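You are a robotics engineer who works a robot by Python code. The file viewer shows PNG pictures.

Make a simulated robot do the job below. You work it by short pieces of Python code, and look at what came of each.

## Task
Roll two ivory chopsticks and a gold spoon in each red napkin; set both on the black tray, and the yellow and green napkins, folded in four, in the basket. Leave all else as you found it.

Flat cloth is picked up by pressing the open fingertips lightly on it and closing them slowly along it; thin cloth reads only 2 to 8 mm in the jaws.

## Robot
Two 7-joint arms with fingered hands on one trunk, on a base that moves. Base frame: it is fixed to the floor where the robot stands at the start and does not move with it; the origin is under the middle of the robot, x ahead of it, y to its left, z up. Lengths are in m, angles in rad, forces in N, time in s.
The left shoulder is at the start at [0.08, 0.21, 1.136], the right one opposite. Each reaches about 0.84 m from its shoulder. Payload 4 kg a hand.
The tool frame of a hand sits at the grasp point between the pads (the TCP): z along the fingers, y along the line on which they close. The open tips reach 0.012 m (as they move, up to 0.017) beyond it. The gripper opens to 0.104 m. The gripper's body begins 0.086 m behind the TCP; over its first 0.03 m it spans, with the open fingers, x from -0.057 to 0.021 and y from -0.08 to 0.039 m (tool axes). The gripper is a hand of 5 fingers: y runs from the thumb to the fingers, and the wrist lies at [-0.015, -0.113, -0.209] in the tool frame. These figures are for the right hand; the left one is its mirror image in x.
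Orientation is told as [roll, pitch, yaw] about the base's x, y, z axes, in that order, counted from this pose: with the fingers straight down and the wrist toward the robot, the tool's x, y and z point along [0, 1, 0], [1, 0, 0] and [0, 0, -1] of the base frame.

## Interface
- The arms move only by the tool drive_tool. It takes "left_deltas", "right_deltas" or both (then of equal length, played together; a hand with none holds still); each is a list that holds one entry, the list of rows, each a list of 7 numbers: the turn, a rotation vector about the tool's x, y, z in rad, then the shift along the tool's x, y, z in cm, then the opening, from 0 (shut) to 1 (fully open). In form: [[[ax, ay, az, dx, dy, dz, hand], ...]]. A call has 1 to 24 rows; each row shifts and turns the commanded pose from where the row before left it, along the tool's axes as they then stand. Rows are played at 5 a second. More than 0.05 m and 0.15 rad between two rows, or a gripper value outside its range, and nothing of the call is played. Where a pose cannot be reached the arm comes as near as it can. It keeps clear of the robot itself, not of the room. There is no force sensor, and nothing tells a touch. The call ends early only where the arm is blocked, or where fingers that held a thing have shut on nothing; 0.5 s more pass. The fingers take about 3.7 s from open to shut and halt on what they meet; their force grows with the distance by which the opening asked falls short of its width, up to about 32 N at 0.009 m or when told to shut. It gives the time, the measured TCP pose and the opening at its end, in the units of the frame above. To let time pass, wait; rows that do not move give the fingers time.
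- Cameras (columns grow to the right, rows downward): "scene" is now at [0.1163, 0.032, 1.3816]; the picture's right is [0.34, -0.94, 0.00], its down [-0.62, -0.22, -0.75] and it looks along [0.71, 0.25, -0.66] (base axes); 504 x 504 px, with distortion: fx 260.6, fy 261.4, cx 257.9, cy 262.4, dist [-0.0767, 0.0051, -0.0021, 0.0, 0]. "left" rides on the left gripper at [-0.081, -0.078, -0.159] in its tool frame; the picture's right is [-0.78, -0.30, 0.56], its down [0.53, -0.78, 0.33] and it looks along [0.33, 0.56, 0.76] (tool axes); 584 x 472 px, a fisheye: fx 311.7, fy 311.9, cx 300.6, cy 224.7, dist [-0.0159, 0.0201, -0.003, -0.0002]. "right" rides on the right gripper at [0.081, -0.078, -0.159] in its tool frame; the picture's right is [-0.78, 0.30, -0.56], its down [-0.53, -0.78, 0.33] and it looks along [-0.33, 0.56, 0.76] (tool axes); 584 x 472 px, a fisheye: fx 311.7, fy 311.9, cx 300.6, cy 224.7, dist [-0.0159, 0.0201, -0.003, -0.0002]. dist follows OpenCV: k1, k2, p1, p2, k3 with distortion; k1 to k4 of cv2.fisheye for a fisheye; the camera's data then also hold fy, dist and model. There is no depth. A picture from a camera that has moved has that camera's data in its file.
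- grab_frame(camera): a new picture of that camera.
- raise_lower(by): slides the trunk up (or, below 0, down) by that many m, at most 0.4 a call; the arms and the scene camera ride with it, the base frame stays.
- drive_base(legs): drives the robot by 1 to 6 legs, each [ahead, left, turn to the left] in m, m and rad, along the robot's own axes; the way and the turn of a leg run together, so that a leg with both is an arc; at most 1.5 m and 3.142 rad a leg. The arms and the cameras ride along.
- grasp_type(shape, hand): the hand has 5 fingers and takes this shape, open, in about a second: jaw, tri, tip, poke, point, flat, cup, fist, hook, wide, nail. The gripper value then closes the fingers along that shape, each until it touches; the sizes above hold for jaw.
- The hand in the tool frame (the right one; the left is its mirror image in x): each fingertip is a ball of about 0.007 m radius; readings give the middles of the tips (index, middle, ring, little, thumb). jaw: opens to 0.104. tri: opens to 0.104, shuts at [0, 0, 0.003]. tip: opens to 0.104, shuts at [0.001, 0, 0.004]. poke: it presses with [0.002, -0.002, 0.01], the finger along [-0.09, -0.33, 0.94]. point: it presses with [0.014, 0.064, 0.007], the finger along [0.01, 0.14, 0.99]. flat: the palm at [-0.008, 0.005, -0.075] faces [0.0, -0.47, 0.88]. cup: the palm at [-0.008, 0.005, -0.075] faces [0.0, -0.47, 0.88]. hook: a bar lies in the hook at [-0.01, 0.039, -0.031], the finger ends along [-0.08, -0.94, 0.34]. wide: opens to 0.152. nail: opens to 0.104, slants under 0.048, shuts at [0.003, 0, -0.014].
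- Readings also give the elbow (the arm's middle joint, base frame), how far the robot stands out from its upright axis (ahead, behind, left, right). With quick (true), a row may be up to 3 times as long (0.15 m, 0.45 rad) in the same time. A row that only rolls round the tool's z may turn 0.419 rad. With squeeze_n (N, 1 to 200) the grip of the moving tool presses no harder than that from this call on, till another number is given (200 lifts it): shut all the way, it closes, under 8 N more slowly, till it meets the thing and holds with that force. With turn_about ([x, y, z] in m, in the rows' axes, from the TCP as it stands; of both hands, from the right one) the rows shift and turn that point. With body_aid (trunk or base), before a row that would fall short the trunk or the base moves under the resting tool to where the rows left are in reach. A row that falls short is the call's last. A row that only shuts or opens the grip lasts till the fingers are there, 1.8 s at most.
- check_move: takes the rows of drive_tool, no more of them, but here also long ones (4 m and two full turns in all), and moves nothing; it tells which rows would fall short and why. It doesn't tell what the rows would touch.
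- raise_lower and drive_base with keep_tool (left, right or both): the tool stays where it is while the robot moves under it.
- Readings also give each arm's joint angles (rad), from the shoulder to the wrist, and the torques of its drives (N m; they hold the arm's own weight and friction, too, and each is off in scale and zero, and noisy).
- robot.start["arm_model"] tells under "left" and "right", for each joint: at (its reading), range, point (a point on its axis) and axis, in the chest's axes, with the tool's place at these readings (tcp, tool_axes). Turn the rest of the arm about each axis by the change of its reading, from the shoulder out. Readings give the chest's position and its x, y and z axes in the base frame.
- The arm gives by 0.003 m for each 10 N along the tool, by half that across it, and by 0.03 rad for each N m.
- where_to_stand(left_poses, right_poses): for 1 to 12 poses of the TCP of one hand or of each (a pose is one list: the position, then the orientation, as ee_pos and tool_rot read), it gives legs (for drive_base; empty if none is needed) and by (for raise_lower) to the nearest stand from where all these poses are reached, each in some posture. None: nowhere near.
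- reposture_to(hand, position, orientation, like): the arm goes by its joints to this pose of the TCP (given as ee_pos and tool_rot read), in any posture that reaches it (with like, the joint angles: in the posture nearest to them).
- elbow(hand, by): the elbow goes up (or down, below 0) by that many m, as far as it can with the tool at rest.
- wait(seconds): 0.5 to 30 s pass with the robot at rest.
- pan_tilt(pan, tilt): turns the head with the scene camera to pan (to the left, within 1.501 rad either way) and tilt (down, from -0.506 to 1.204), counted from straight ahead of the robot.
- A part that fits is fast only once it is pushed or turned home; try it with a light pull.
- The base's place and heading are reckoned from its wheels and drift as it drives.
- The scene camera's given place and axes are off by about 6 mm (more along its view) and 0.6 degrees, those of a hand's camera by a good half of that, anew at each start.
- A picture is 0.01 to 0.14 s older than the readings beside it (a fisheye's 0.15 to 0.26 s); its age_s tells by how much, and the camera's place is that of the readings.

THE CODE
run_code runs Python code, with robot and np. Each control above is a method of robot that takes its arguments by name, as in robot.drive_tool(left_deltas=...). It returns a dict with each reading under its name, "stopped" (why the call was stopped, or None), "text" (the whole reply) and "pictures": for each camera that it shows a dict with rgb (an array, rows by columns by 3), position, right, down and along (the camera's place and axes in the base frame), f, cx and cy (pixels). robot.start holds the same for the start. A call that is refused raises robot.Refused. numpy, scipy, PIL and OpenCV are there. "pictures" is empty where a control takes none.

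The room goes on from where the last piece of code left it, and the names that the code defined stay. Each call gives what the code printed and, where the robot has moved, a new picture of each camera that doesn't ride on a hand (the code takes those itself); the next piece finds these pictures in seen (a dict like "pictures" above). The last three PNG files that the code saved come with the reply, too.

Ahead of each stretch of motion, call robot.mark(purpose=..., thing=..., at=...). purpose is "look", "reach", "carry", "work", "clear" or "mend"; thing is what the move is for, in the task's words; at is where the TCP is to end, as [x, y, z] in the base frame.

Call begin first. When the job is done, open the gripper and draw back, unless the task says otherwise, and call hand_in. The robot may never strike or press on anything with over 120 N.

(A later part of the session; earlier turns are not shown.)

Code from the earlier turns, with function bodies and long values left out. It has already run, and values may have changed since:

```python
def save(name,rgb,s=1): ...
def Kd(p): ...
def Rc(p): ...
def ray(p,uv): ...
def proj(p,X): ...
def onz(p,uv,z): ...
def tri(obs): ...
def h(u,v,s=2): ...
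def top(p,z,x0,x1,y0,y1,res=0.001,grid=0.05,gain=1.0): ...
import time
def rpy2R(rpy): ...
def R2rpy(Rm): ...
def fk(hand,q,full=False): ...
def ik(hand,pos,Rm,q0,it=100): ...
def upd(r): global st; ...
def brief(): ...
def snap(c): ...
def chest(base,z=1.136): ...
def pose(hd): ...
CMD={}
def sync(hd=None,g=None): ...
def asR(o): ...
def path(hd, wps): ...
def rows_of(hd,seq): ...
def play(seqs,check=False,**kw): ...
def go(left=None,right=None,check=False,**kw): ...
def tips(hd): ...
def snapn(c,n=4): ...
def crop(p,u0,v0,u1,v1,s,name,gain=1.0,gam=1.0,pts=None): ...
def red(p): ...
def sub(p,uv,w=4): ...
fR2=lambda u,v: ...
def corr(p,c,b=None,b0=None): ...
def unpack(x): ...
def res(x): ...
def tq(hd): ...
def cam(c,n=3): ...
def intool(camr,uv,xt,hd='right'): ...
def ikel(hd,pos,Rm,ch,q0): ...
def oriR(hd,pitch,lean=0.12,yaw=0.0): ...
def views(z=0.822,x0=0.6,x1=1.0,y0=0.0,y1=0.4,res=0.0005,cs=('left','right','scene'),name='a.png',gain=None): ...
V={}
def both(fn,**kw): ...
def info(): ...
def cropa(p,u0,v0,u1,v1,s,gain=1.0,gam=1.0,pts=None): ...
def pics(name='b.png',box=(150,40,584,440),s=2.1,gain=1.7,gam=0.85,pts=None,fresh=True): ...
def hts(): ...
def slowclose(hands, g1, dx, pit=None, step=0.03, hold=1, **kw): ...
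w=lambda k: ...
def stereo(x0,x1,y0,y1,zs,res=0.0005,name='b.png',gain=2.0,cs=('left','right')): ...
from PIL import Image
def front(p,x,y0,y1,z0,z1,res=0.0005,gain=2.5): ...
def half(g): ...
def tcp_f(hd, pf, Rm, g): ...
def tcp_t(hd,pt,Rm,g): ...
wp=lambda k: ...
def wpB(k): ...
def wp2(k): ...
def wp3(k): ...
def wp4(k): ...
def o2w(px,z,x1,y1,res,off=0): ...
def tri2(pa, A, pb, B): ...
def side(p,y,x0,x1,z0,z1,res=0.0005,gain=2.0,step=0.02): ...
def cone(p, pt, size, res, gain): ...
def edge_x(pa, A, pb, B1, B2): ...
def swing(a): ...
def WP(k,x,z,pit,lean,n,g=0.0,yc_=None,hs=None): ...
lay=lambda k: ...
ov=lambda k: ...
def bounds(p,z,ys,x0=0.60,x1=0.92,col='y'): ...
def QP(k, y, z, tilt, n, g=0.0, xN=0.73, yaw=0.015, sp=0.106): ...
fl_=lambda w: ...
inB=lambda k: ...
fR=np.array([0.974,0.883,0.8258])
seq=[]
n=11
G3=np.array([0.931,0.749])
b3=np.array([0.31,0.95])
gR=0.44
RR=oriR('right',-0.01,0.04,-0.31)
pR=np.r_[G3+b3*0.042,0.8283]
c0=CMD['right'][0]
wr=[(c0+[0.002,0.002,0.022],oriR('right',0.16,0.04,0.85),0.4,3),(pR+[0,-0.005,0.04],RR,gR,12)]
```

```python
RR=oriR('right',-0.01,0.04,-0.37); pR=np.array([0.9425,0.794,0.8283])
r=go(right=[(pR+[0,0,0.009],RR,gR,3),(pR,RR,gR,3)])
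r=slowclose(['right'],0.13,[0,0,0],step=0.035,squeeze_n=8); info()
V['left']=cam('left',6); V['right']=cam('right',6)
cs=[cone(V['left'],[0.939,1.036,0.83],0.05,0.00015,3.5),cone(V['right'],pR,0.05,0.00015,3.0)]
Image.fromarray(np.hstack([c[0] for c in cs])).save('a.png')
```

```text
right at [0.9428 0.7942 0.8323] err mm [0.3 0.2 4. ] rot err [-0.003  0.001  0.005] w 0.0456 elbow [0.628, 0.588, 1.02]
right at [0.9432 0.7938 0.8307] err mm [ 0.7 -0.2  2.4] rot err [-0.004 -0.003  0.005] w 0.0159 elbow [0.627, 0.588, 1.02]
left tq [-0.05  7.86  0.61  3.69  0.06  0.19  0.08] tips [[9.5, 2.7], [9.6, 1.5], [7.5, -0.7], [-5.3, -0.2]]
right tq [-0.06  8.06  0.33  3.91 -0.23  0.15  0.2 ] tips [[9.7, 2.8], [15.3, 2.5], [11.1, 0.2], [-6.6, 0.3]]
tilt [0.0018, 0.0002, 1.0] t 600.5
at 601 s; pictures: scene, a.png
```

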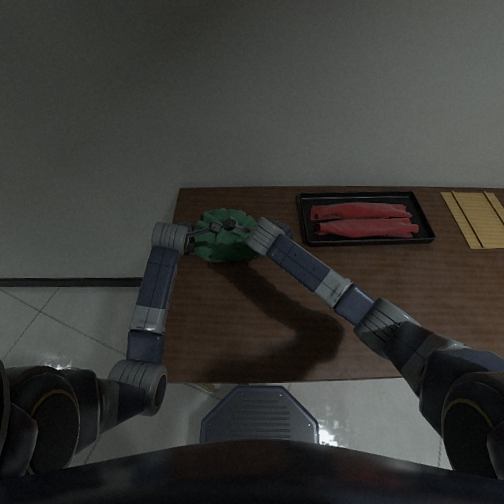

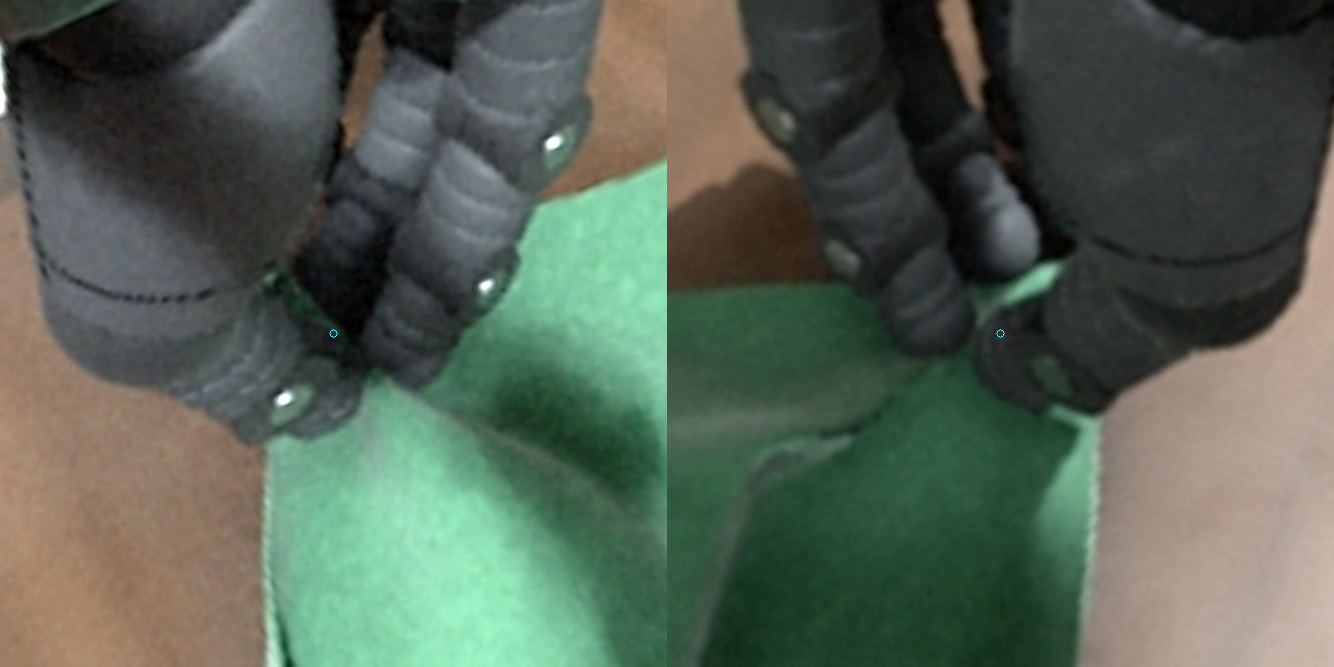

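```python
r=go(right=[(None,None,0.0,1)],squeeze_n=8)
robot.mark(purpose='work',thing='green napkin: lift it by two corners to spread it',at=[0.85,1.04,1.19])
P0={k:CMD[k][0].copy() for k in CMD}
r=both(lambda k:[(P0[k]+[0,0,0.012],None,0.0,5),(P0[k]+[0,0,0.05],None,0.0,5)]); info()
V['left']=cam('left',3); V['right']=cam('right',3)
cs=[cone(V[k],CMD[k][0],0.08,0.00022,3.0) for k in ('left','right')]
Image.fromarray(np.hstack([c[0] for c in cs])).save('a.png')
```

```text
right at [0.9431 0.7939 0.8308] err mm [ 0.6 -0.1  2.5] rot err [-0.004 -0.003  0.005] w 0.0111 elbow [0.627, 0.588, 1.02]
left at [0.9382 1.0356 0.8787] err mm [-0.5  0.7  0.4] rot err [ 0.003  0.002 -0.001] w 0.0114 elbow [0.54, 1.05, 0.978]
right at [0.9424 0.7942 0.8786] err mm [-0.1  0.2  0.3] rot err [-0.002  0.002  0.005] w 0.0108 elbow [0.636, 0.587, 1.027]
left tq [-0.26 11.    0.88  5.47 -0.12  0.58  0.11] tips [[9.5, 2.7], [9.8, 3.8], [7.5, -0.7], [-5.2, 0.3]]
right tq [-0.01 10.56  1.01  4.31 -0.87  0.5   0.26] tips [[8.4, 3.3], [12.3, 3.3], [8.4, 0.2], [-4.7, 1.2]]
tilt [0.0027, 0.0004, 1.0] t 603.8
at 604 s; pictures: scene, a.png
```

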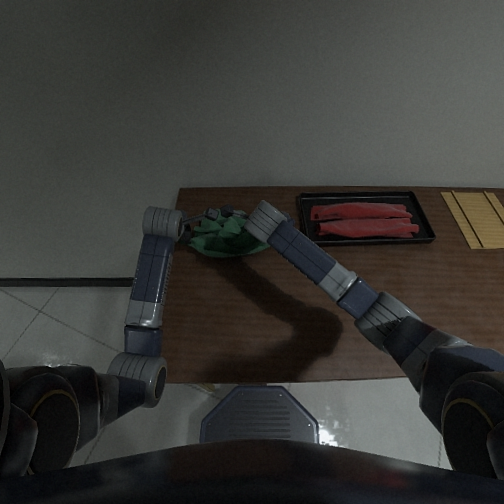

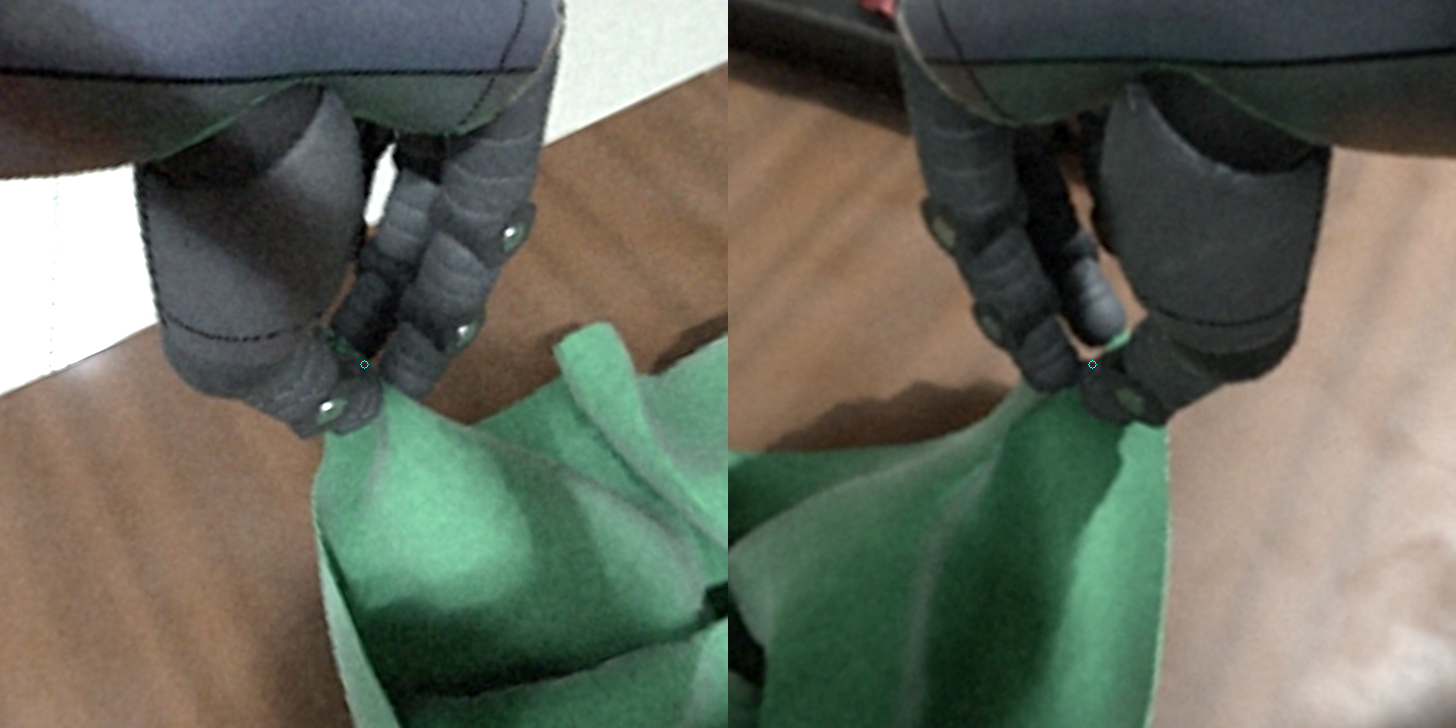

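```python
def GP(k,x,z,pit,n,g=0.0,yc=0.885,hs=0.13,lean=0.08,yaw=0.0):
    s=1 if k=='left' else -1
    return ([x-s*hs*np.sin(yaw),yc+s*hs,z],oriR(k,pit,lean,yaw),g,n)
wl=[([0.935,1.028,1.0],oriR('left',-0.08,0.05,0.15),0,7),GP('left',0.88,1.19,-0.3,10)]
wr=[([0.937,0.778,1.0],oriR('right',-0.08,0.05,-0.17),0,7),GP('right',0.88,1.19,-0.3,10)]
r=go(left=wl,right=wr,check=True)
if 'every row' in r['text']:
    r=go(left=wl,right=wr); info()
    time.sleep(1.5)
    for c in ['left','right','scene']: V[c]=cam(c,3)
    pics('b.png',box=(100,0,584,470),s=1.7,gain=2.2,gam=0.85,fresh=False)
    Image.fromarray(front(V['scene'],0.88,0.66,1.12,0.80,1.25,0.0006,3)).save('a.png')
```

```text
every row is in reach
left fingertips at the last pose, as now bent (base frame): [[0.889, 1.009, 1.19], [0.891, 1.026, 1.189], [0.887, 1.042, 1.19], [0.886, 1.059, 1.201], [0.875, 1.014, 1.189]]
right fingertips at the last pose, as now bent (base frame): [[0.889, 0.761, 1.191], [0.892, 0.744, 1.19], [0.888, 0.726, 1.191], [0.887, 0.712, 1.202], [0.875, 0.755, 1.188]]
left at [0.8798 1.0152 1.1899] err mm [-0.2  0.2 -0.1] rot err [0.003 0.005 0.001] w 0.0114 elbow [0.669, 1.077, 1.06]
right at [0.8794 0.754  1.1907] err mm [-0.6 -1.   0.7] rot err [-0.001  0.    -0.003] w 0.0108 elbow [0.706, 0.545, 1.114]
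left tq [-0.12 11.9   1.14  1.35  0.1   0.9   0.13] tips [[9.5, 2.7], [9.8, 3.8], [7.5, -0.7], [-5.2, 0.3]]
right tq [ 0.1  10.21  1.57  1.05 -0.72  0.89  0.22] tips [[8.4, 3.3], [12.3, 3.3], [8.4, 0.2], [-4.7, 1.2]]
tilt [0.0028, 0.0002, 1.0] t 607.8
at 610 s; pictures: scene, b.png, a.png
```

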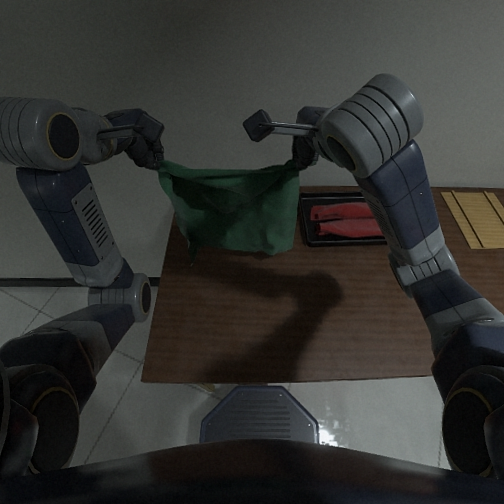

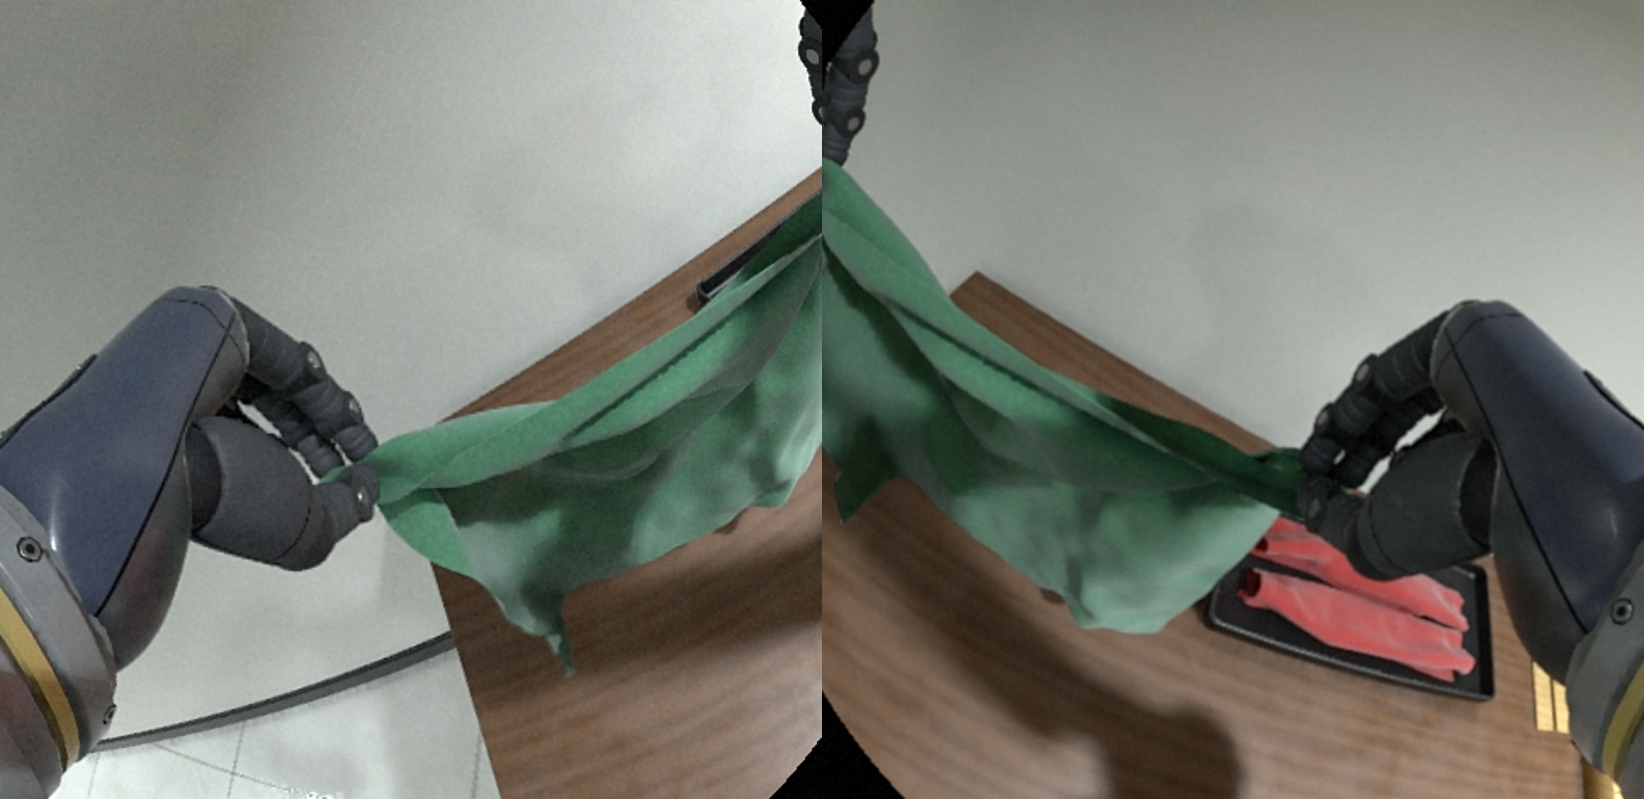

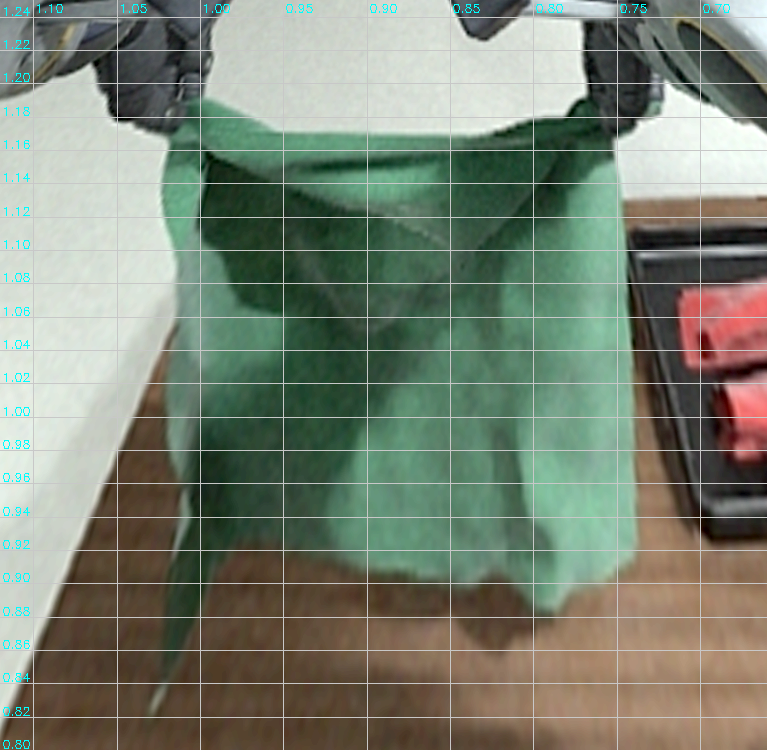

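```python
robot.mark(purpose='work',thing='green napkin: lay its lower half flat',at=[0.90,1.015,0.99])
HSg=0.131
layG=lambda k:[GP(k,0.705,1.145,-0.1,9,hs=HSg,lean=0.15),GP(k,0.72,1.115,-0.05,3,hs=HSg,lean=0.15),GP(k,0.79,1.085,0,5,hs=HSg,lean=0.12),GP(k,0.84,1.055,0,4,hs=HSg,lean=0.1)]
r=go(left=layG('left'),right=layG('right'),check=True)
if 'every row' in r['text']:
    r=go(left=layG('left'),right=layG('right')); info()
    time.sleep(0.5)
    views(0.82,0.60,1.0,0.66,1.12,0.0008,('left','scene','right'),'a.png')
    pics('b.png',box=(100,0,584,470),s=1.7,gain=2.0,fresh=False)
```

```text
left hand would fall short: row 8, 9 (row 8: the arm would meet the robot's body; short by 0.003 m and 0.0 rad; another posture of the arm reaches the last pose; with body_aid the robot looks for a place from which the rows are in reach)
left fingertips at the last pose, as now bent (base frame): [[0.849, 1.01, 1.053], [0.85, 1.027, 1.051], [0.847, 1.043, 1.052], [0.849, 1.06, 1.063], [0.835, 1.015, 1.055]]
right fingertips at the last pose, as now bent (base frame): [[0.849, 0.76, 1.053], [0.852, 0.743, 1.051], [0.848, 0.726, 1.053], [0.85, 0.711, 1.063], [0.835, 0.755, 1.055]]
at 610 s; pictures: scene
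```

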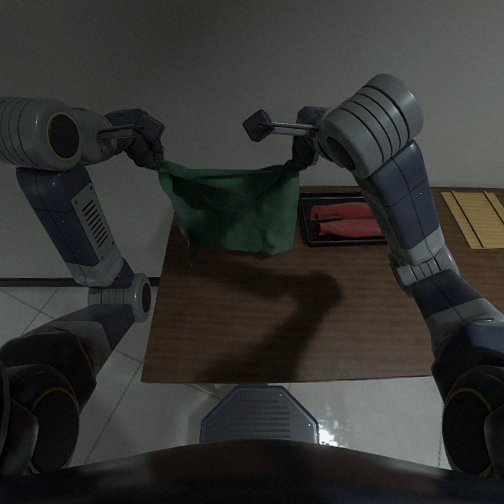

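```python
layG=lambda k:[GP(k,0.755,1.145,-0.1,7,hs=HSg,lean=0.15,yc=0.88),GP(k,0.765,1.115,-0.05,3,hs=HSg,lean=0.15,yc=0.88),GP(k,0.83,1.085,0,5,hs=HSg,lean=0.12,yc=0.88),GP(k,0.875,1.055,0,4,hs=HSg,lean=0.1,yc=0.88)]
r=go(left=layG('left'),right=layG('right'),check=True)
if 'every row' in r['text']:
    r=go(left=layG('left'),right=layG('right')); info()
    time.sleep(0.5)
    views(0.82,0.64,1.04,0.66,1.12,0.0008,('left','scene','right'),'a.png')
    pics('b.png',box=(100,0,584,470),s=1.7,gain=2.0,fresh=False)
```

```text
every row is in reach
left fingertips at the last pose, as now bent (base frame): [[0.884, 1.005, 1.053], [0.885, 1.022, 1.051], [0.882, 1.038, 1.053], [0.884, 1.055, 1.063], [0.87, 1.01, 1.055]]
right fingertips at the last pose, as now bent (base frame): [[0.884, 0.755, 1.053], [0.887, 0.738, 1.051], [0.883, 0.721, 1.053], [0.885, 0.706, 1.063], [0.87, 0.75, 1.055]]
left at [0.875  1.0109 1.055 ] err mm [ 0.  -0.1  0. ] rot err [-0.003  0.003 -0.004] w 0.0114 elbow [0.595, 1.241, 1.102]
right at [0.8749 0.7487 1.0552] err mm [-0.1 -0.3  0.2] rot err [ 0.001  0.002 -0.   ] w 0.0108 elbow [0.681, 0.434, 1.178]
left tq [ 0.4  10.22  4.44  1.84 -0.41  0.67  0.1 ] tips [[9.5, 2.7], [9.8, 3.8], [7.5, -0.7], [-5.2, 0.3]]
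right tq [ 0.06  9.32  3.21  0.9  -0.9   0.59  0.22] tips [[8.4, 3.3], [12.3, 3.3], [8.4, 0.2], [-4.7, 1.2]]
tilt [0.0027, 0.0002, 1.0] t 614.2
at 615 s; pictures: scene, a.png, b.png
```

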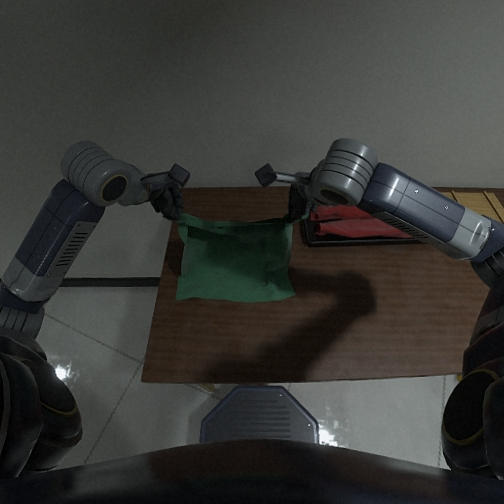

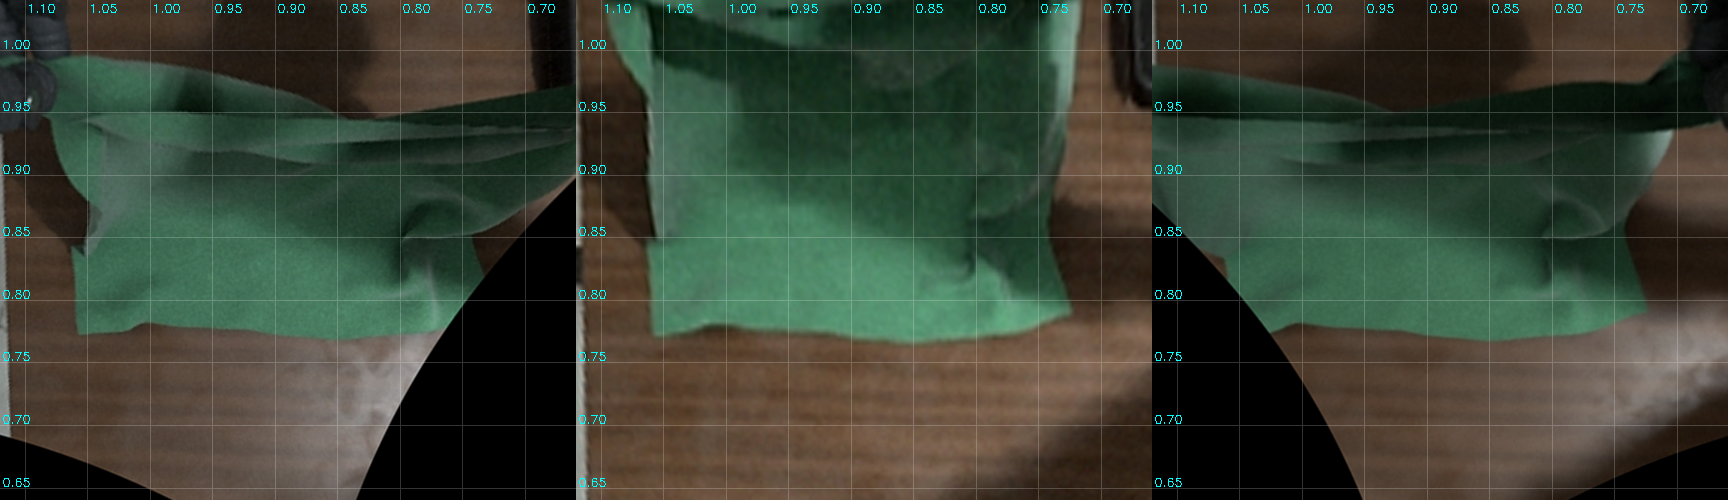

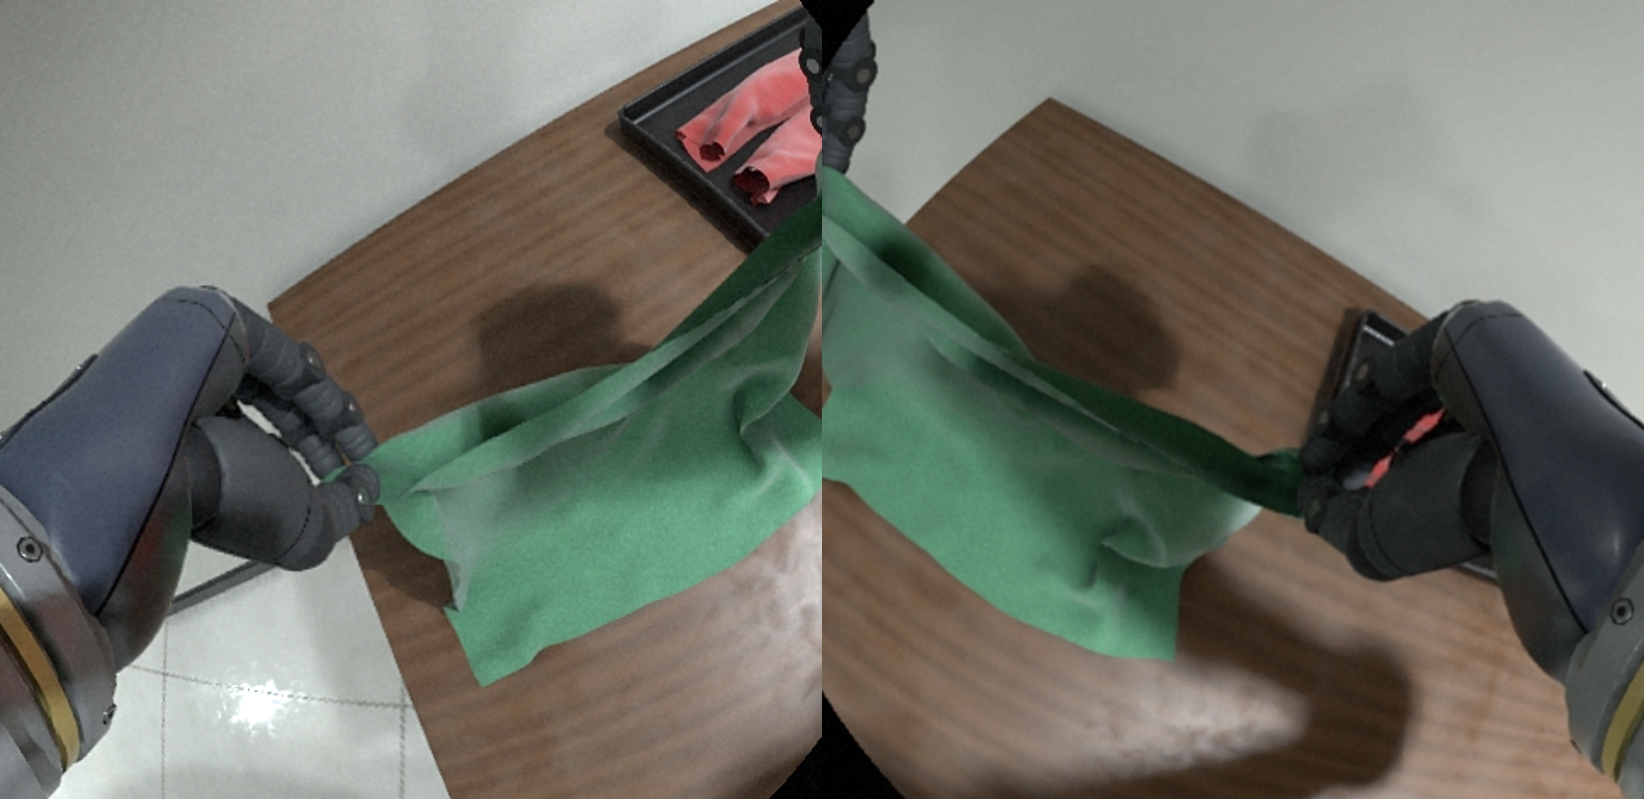

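```python
lay2=lambda k:[GP(k,0.94,1.015,0,4,hs=HSg,lean=0.1,yc=0.885),GP(k,1.0,0.975,0,4,hs=HSg,lean=0.1,yc=0.888),GP(k,1.025,0.95,0,3,hs=HSg,lean=0.1,yc=0.89)]
r=go(left=lay2('left'),right=lay2('right'),check=True)
if 'every row' in r['text']:
    r=go(left=lay2('left'),right=lay2('right')); info()
    time.sleep(0.5)
    views(0.82,0.70,1.10,0.66,1.12,0.0008,('left','scene','right'),'a.png')
    pics('b.png',box=(100,0,584,470),s=1.7,gain=2.0,fresh=False)
```

```text
every row is in reach
left fingertips at the last pose, as now bent (base frame): [[1.034, 1.015, 0.948], [1.035, 1.032, 0.946], [1.032, 1.048, 0.948], [1.034, 1.065, 0.958], [1.02, 1.02, 0.95]]
right fingertips at the last pose, as now bent (base frame): [[1.034, 0.765, 0.948], [1.037, 0.748, 0.947], [1.033, 0.731, 0.948], [1.035, 0.716, 0.958], [1.02, 0.76, 0.95]]
left at [1.0248 1.0209 0.9506] err mm [-0.2 -0.1  0.6] rot err [-0.003  0.003 -0.004] w 0.0114 elbow [0.647, 1.196, 1.104]
right at [1.0242 0.7596 0.9505] err mm [-0.8  0.6  0.5] rot err [ 0.003 -0.    -0.   ] w 0.0108 elbow [0.709, 0.496, 1.154]
left tq [ 0.44 14.14  4.71  3.44 -0.16  0.68  0.15] tips [[9.5, 2.7], [9.8, 3.8], [7.5, -0.7], [-5.2, 0.3]]
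right tq [ 0.4  12.74  3.19  1.65 -0.64  0.8   0.18] tips [[8.4, 3.3], [12.3, 3.3], [8.4, 0.2], [-4.7, 1.2]]
tilt [0.0034, 0.0003, 1.0] t 617.4
at 618 s; pictures: scene, a.png, b.png
```

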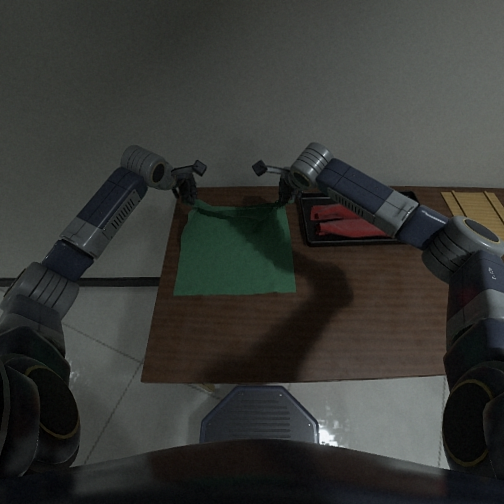

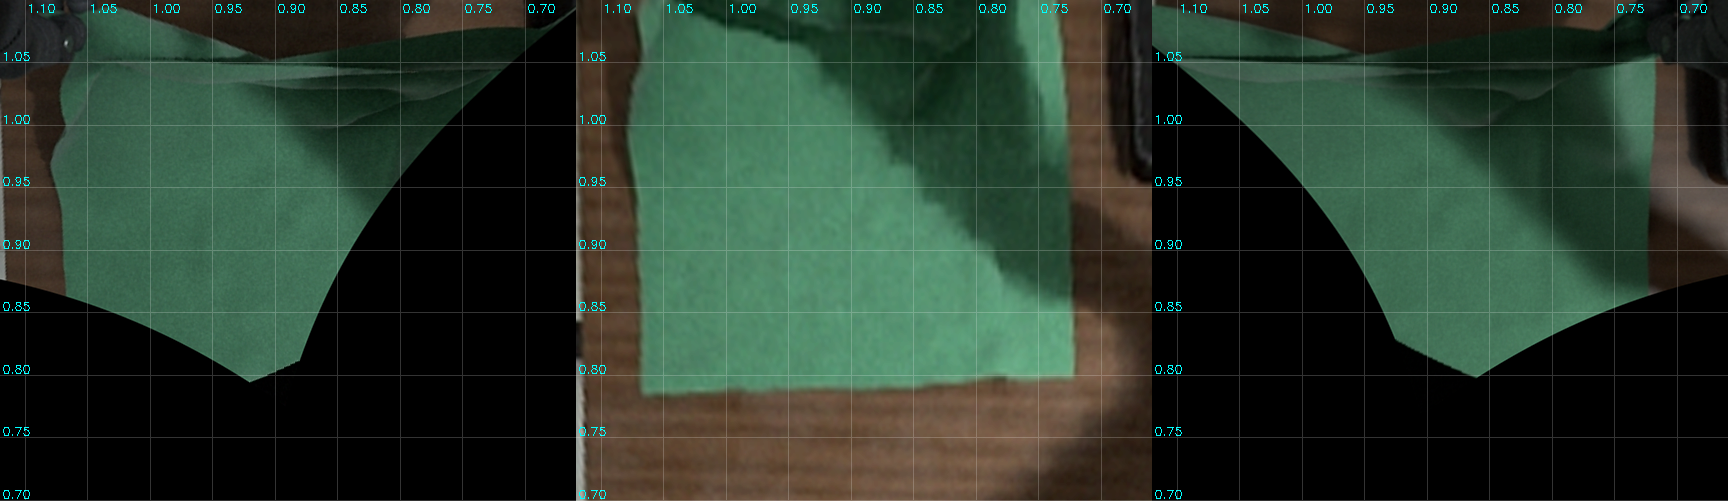

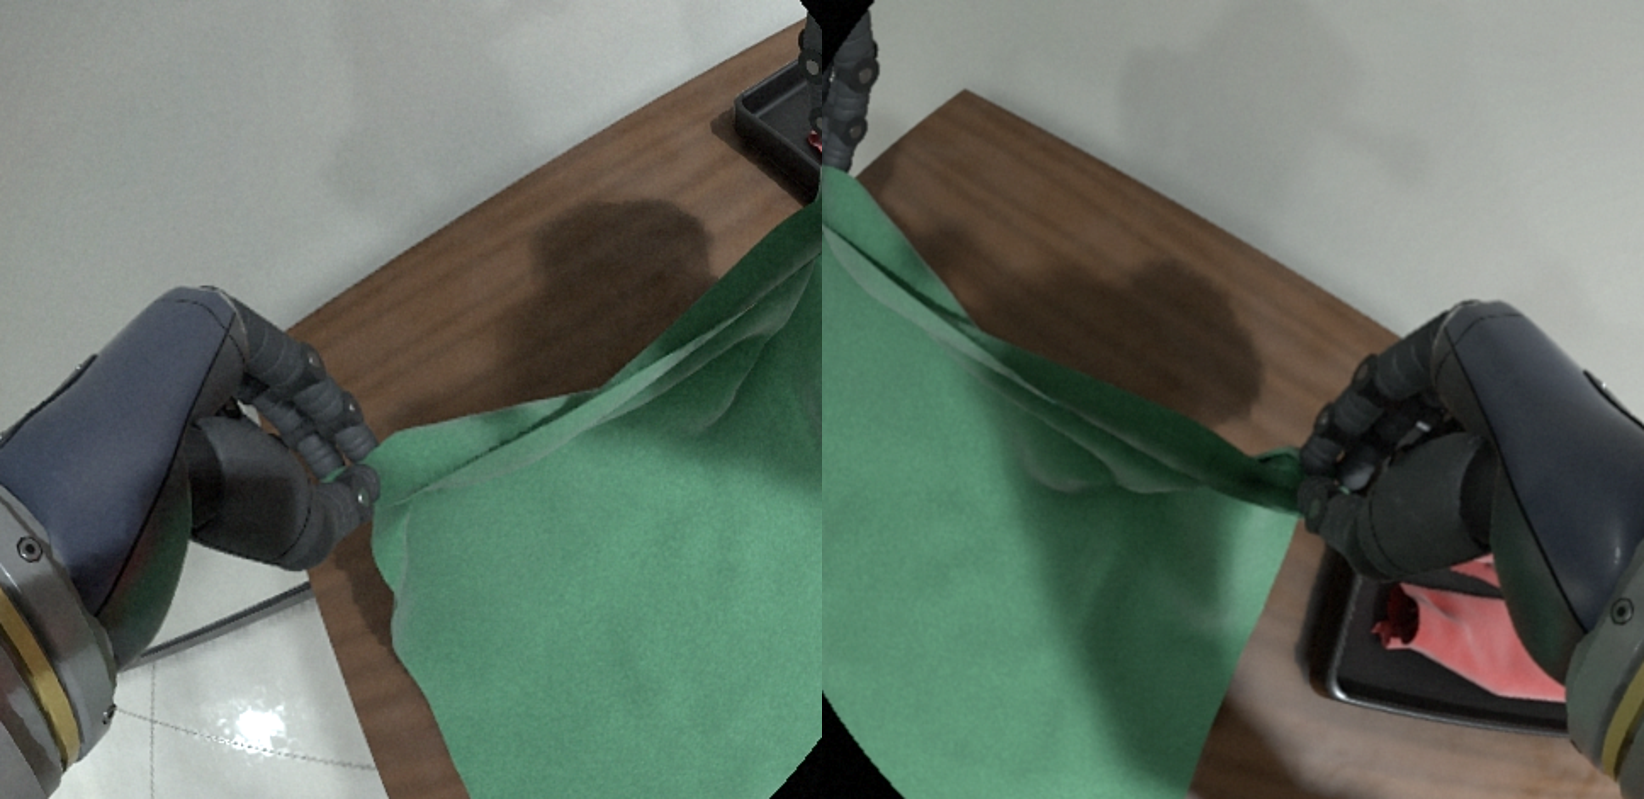

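```python
robot.mark(purpose='work',thing='green napkin: first fold',at=[0.828,1.026,0.84])
kw=dict(hs=HSg,lean=0.08,yc=0.895,yaw=0.04)
ovG=lambda k:[GP(k,0.985,0.941,-0.03,3,**kw),GP(k,0.93,0.934,-0.08,3,**kw),GP(k,0.88,0.912,-0.15,3,**kw),GP(k,0.853,0.882,-0.2,3,**kw)]
r=go(left=ovG('left'),right=ovG('right')); info()
time.sleep(0.5)
views(0.822,0.70,1.10,0.66,1.12,0.0008,('left','scene','right'),'a.png')
pics('b.png',box=(100,0,584,470),s=1.7,gain=2.0,fresh=False)
ys=[0.74,0.78,0.84,0.90,0.96,1.0,1.05]
for c in V: print(c,bounds(V[c],0.822,ys,0.72,1.08,'g'))
```

```text
left at [0.8473 1.0258 0.8824] err mm [-0.5 -0.2  0.4] rot err [-0.     0.003 -0.002] w 0.0114 elbow [0.43, 1.187, 1.009]
right at [0.8576 0.7636 0.8826] err mm [-0.6 -0.4  0.6] rot err [ 0.002  0.003 -0.003] w 0.0108 elbow [0.608, 0.441, 1.072]
left tq [-0.42  4.21  3.17  5.23 -0.15  0.69  0.14] tips [[9.5, 2.7], [9.8, 3.8], [7.5, -0.7], [-5.2, 0.3]]
right tq [-0.06  6.78  2.57  4.04 -0.89  0.31  0.18] tips [[8.4, 3.3], [12.3, 3.3], [8.4, 0.2], [-4.7, 1.2]]
tilt [0.0019, 0.0002, 1.0] t 620.4
left [(0.74, 0.902, 0.959), (0.78, 0.867, 0.9725), (0.84, 0.805, 0.97), (0.9, 0.7895, 0.976), (0.96, 0.789, 0.9785), (1.0, 0.788, 0.973), (1.05, 0.785, 0.963)]
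right [(0.74, 0.7995, 0.9575), (0.78, 0.799, 0.9725), (0.84, 0.7925, 0.971), (0.9, 0.7905, 0.977), (0.96, 0.796, 0.979), (1.0, 0.8305, 0.9745), (1.05, 0.8675, 0.9635)]
scene [(0.74, 0.797, 0.9215), (0.78, 0.7945, 0.968), (0.84, 0.791, 0.9685), (0.9, 0.788, 0.9725), (0.96, 0.7885, 0.974), (1.0, 0.787, 0.9685), (1.05, 0.784, 0.9595)]
at 621 s; pictures: scene, a.png, b.png
```

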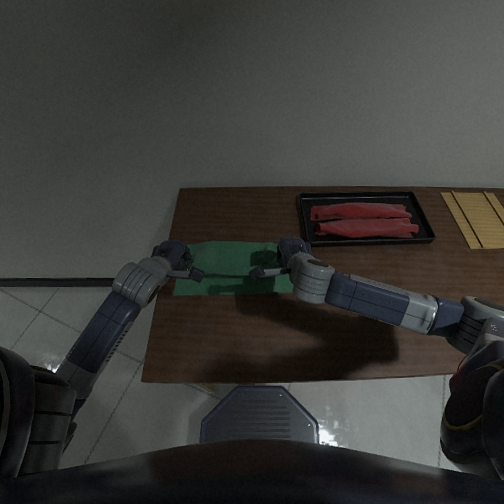

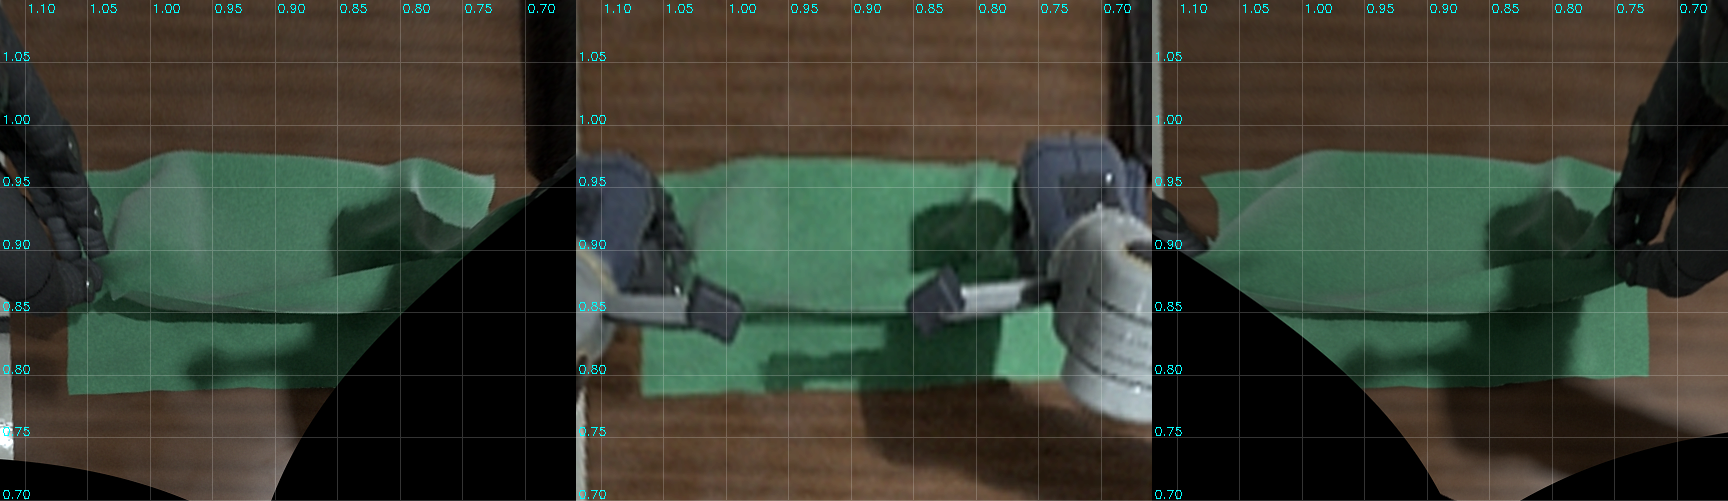

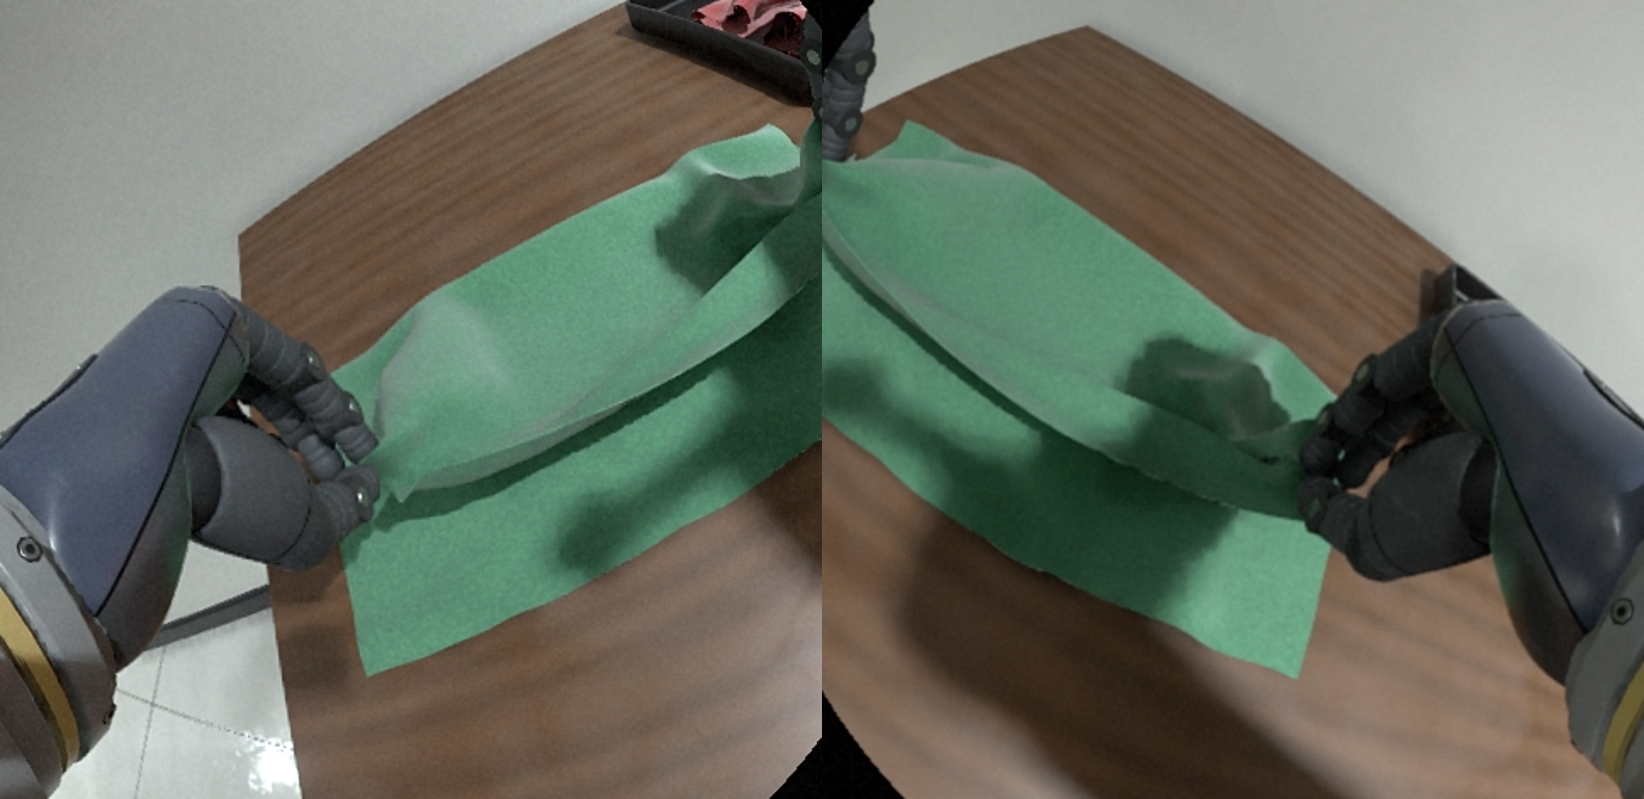

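```python
kw=dict(hs=0.133,lean=0.08,yc=0.895,yaw=0.03)
r=both(lambda k:[GP(k,0.832,0.858,-0.2,3,**kw),GP(k,0.820,0.842,-0.15,3,**kw)]); info()
time.sleep(0.3)
views(0.822,0.70,1.10,0.66,1.12,0.0008,('left','scene','right'),'a.png')
pics('b.png',box=(100,0,584,470),s=1.7,gain=2.0,fresh=False)
for c in V: print(c,bounds(V[c],0.822,ys,0.72,1.08,'g'))
```

```text
left at [0.8157 1.0283 0.8425] err mm [-0.3  0.3  0.5] rot err [ 0.003 -0.002  0.001] w 0.0114 elbow [0.427, 1.231, 1.042]
right at [0.8235 0.7622 0.8426] err mm [-0.5  0.2  0.6] rot err [ 0.002  0.002 -0.002] w 0.0108 elbow [0.588, 0.441, 1.058]
left tq [-0.24  4.54  3.66  4.81 -0.42  0.5   0.1 ] tips [[9.5, 2.7], [9.8, 3.8], [7.5, -0.7], [-5.2, 0.3]]
right tq [-0.01  6.28  2.09  4.28 -0.91  0.32  0.23] tips [[8.4, 3.3], [12.3, 3.3], [8.4, 0.2], [-4.7, 1.2]]
tilt [0.0018, 0.0003, 1.0] t 622.4
left [(0.74, 0.871, 0.961), (0.78, 0.8385, 0.96), (0.84, 0.791, 0.9715), (0.9, 0.787, 0.971), (0.96, 0.7865, 0.973), (1.0, 0.7855, 0.968), (1.05, 0.782, 0.961)]
right [(0.74, 0.798, 0.9635), (0.78, 0.7975, 0.961), (0.84, 0.7915, 0.9725), (0.9, 0.789, 0.9725), (0.96, 0.788, 0.9735), (1.0, 0.806, 0.97), (1.05, 0.8495, 0.9635)]
scene [(0.74, 0.801, 0.955), (0.78, 0.8105, 0.956), (0.84, 0.803, 0.9635), (0.9, 0.7875, 0.965), (0.96, 0.786, 0.964), (1.0, 0.805, 0.9595), (1.05, 0.851, 0.9525)]
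at 622 s; pictures: scene, a.png, b.png
```

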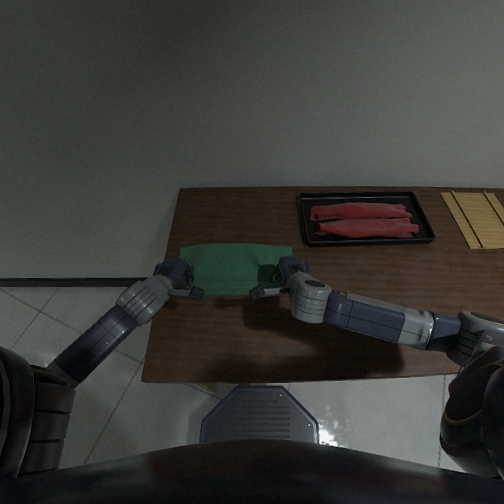

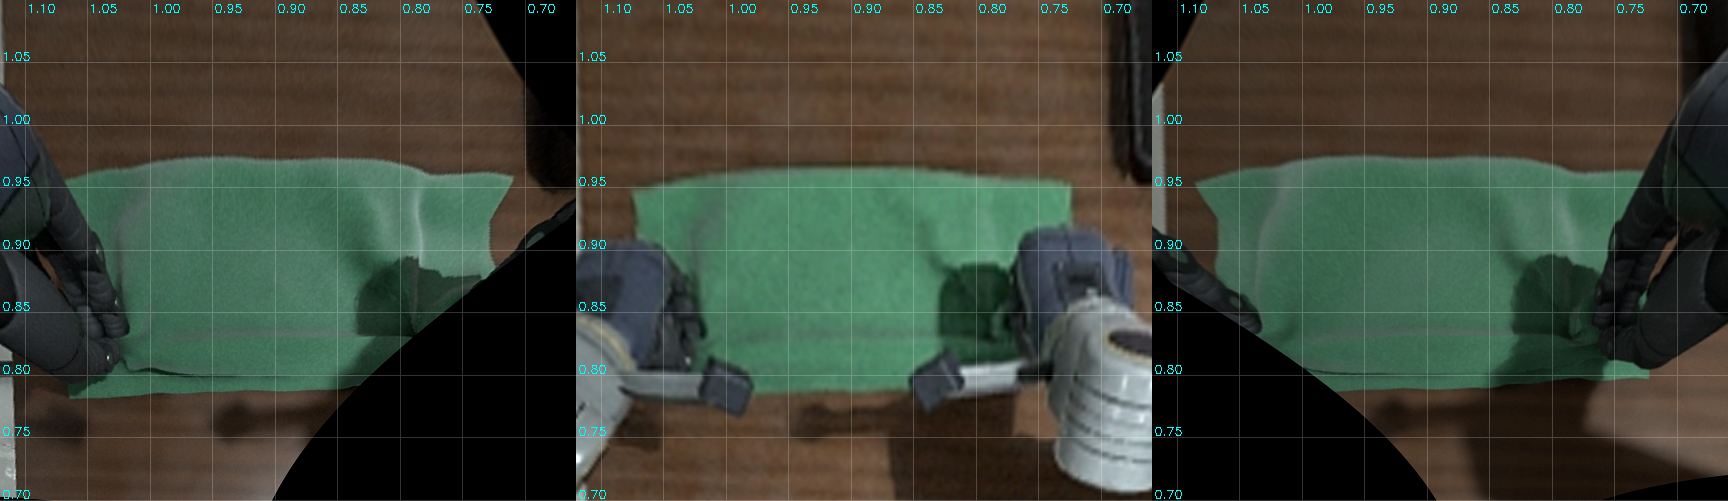

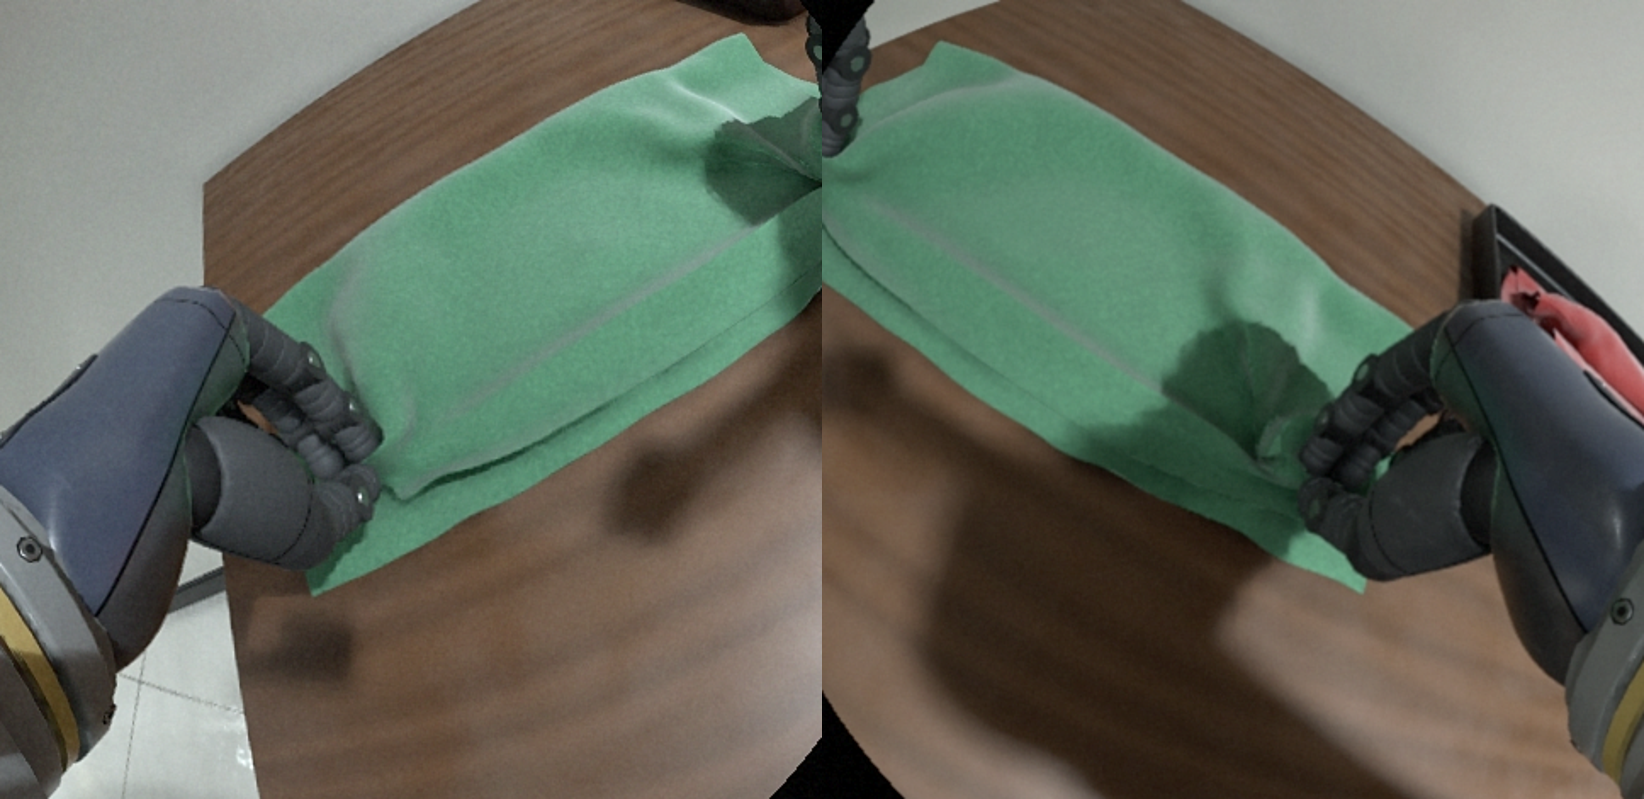

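```python
robot.mark(purpose='clear',thing='green napkin',at=[0.80,1.04,0.91])
kw=dict(lean=0.08,yc=0.895,yaw=0.03)
r=both(lambda k:[GP(k,0.816,0.840,-0.1,2,g=0.15,hs=0.134,**kw),GP(k,0.812,0.842,-0.08,4,g=0.42,hs=0.136,**kw),GP(k,0.805,0.865,-0.08,3,g=0.48,hs=0.145,**kw),GP(k,0.80,0.92,-0.05,4,g=0.5,hs=0.15,**kw)])
time.sleep(0.3)
views(0.822,0.70,1.05,0.66,1.12,0.0008,('left','scene','right'),'a.png')
pics('b.png',box=(100,0,584,470),s=1.7,gain=1.8,fresh=False)
for c in V: print(c,bounds(V[c],0.822,ys,0.72,1.08,'g'))
```

```text
left at [0.7948 1.0449 0.9206] err mm [-0.7 -0.1  0.6] rot err [0.001 0.005 0.003] w 0.0513 elbow [0.444, 1.265, 1.076]
right at [0.8039 0.7456 0.9211] err mm [-0.6  0.6  1.1] rot err [ 0.004 -0.002  0.001] w 0.0507 elbow [0.603, 0.42, 1.087]
left [(0.74, 0.8475, 0.958), (0.78, 0.811, 0.9585), (0.84, 0.791, 0.968), (0.9, 0.7875, 0.9615), (0.96, 0.787, 0.9595), (1.0, 0.7855, 0.9575), (1.05, 0.7815, 0.9605)]
right [(0.74, 0.7985, 0.96), (0.78, 0.7965, 0.96), (0.84, 0.7915, 0.9695), (0.9, 0.789, 0.963), (0.96, 0.788, 0.961), (1.0, 0.7865, 0.9585), (1.05, 0.809, 0.962)]
scene [(0.74, 0.7965, 0.956), (0.78, 0.795, 0.9575), (0.84, 0.7905, 0.967), (0.9, 0.787, 0.9625), (0.96, 0.786, 0.96), (1.0, 0.785, 0.9575), (1.05, 0.781, 0.9605)]
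at 626 s; pictures: scene, a.png, b.png
```

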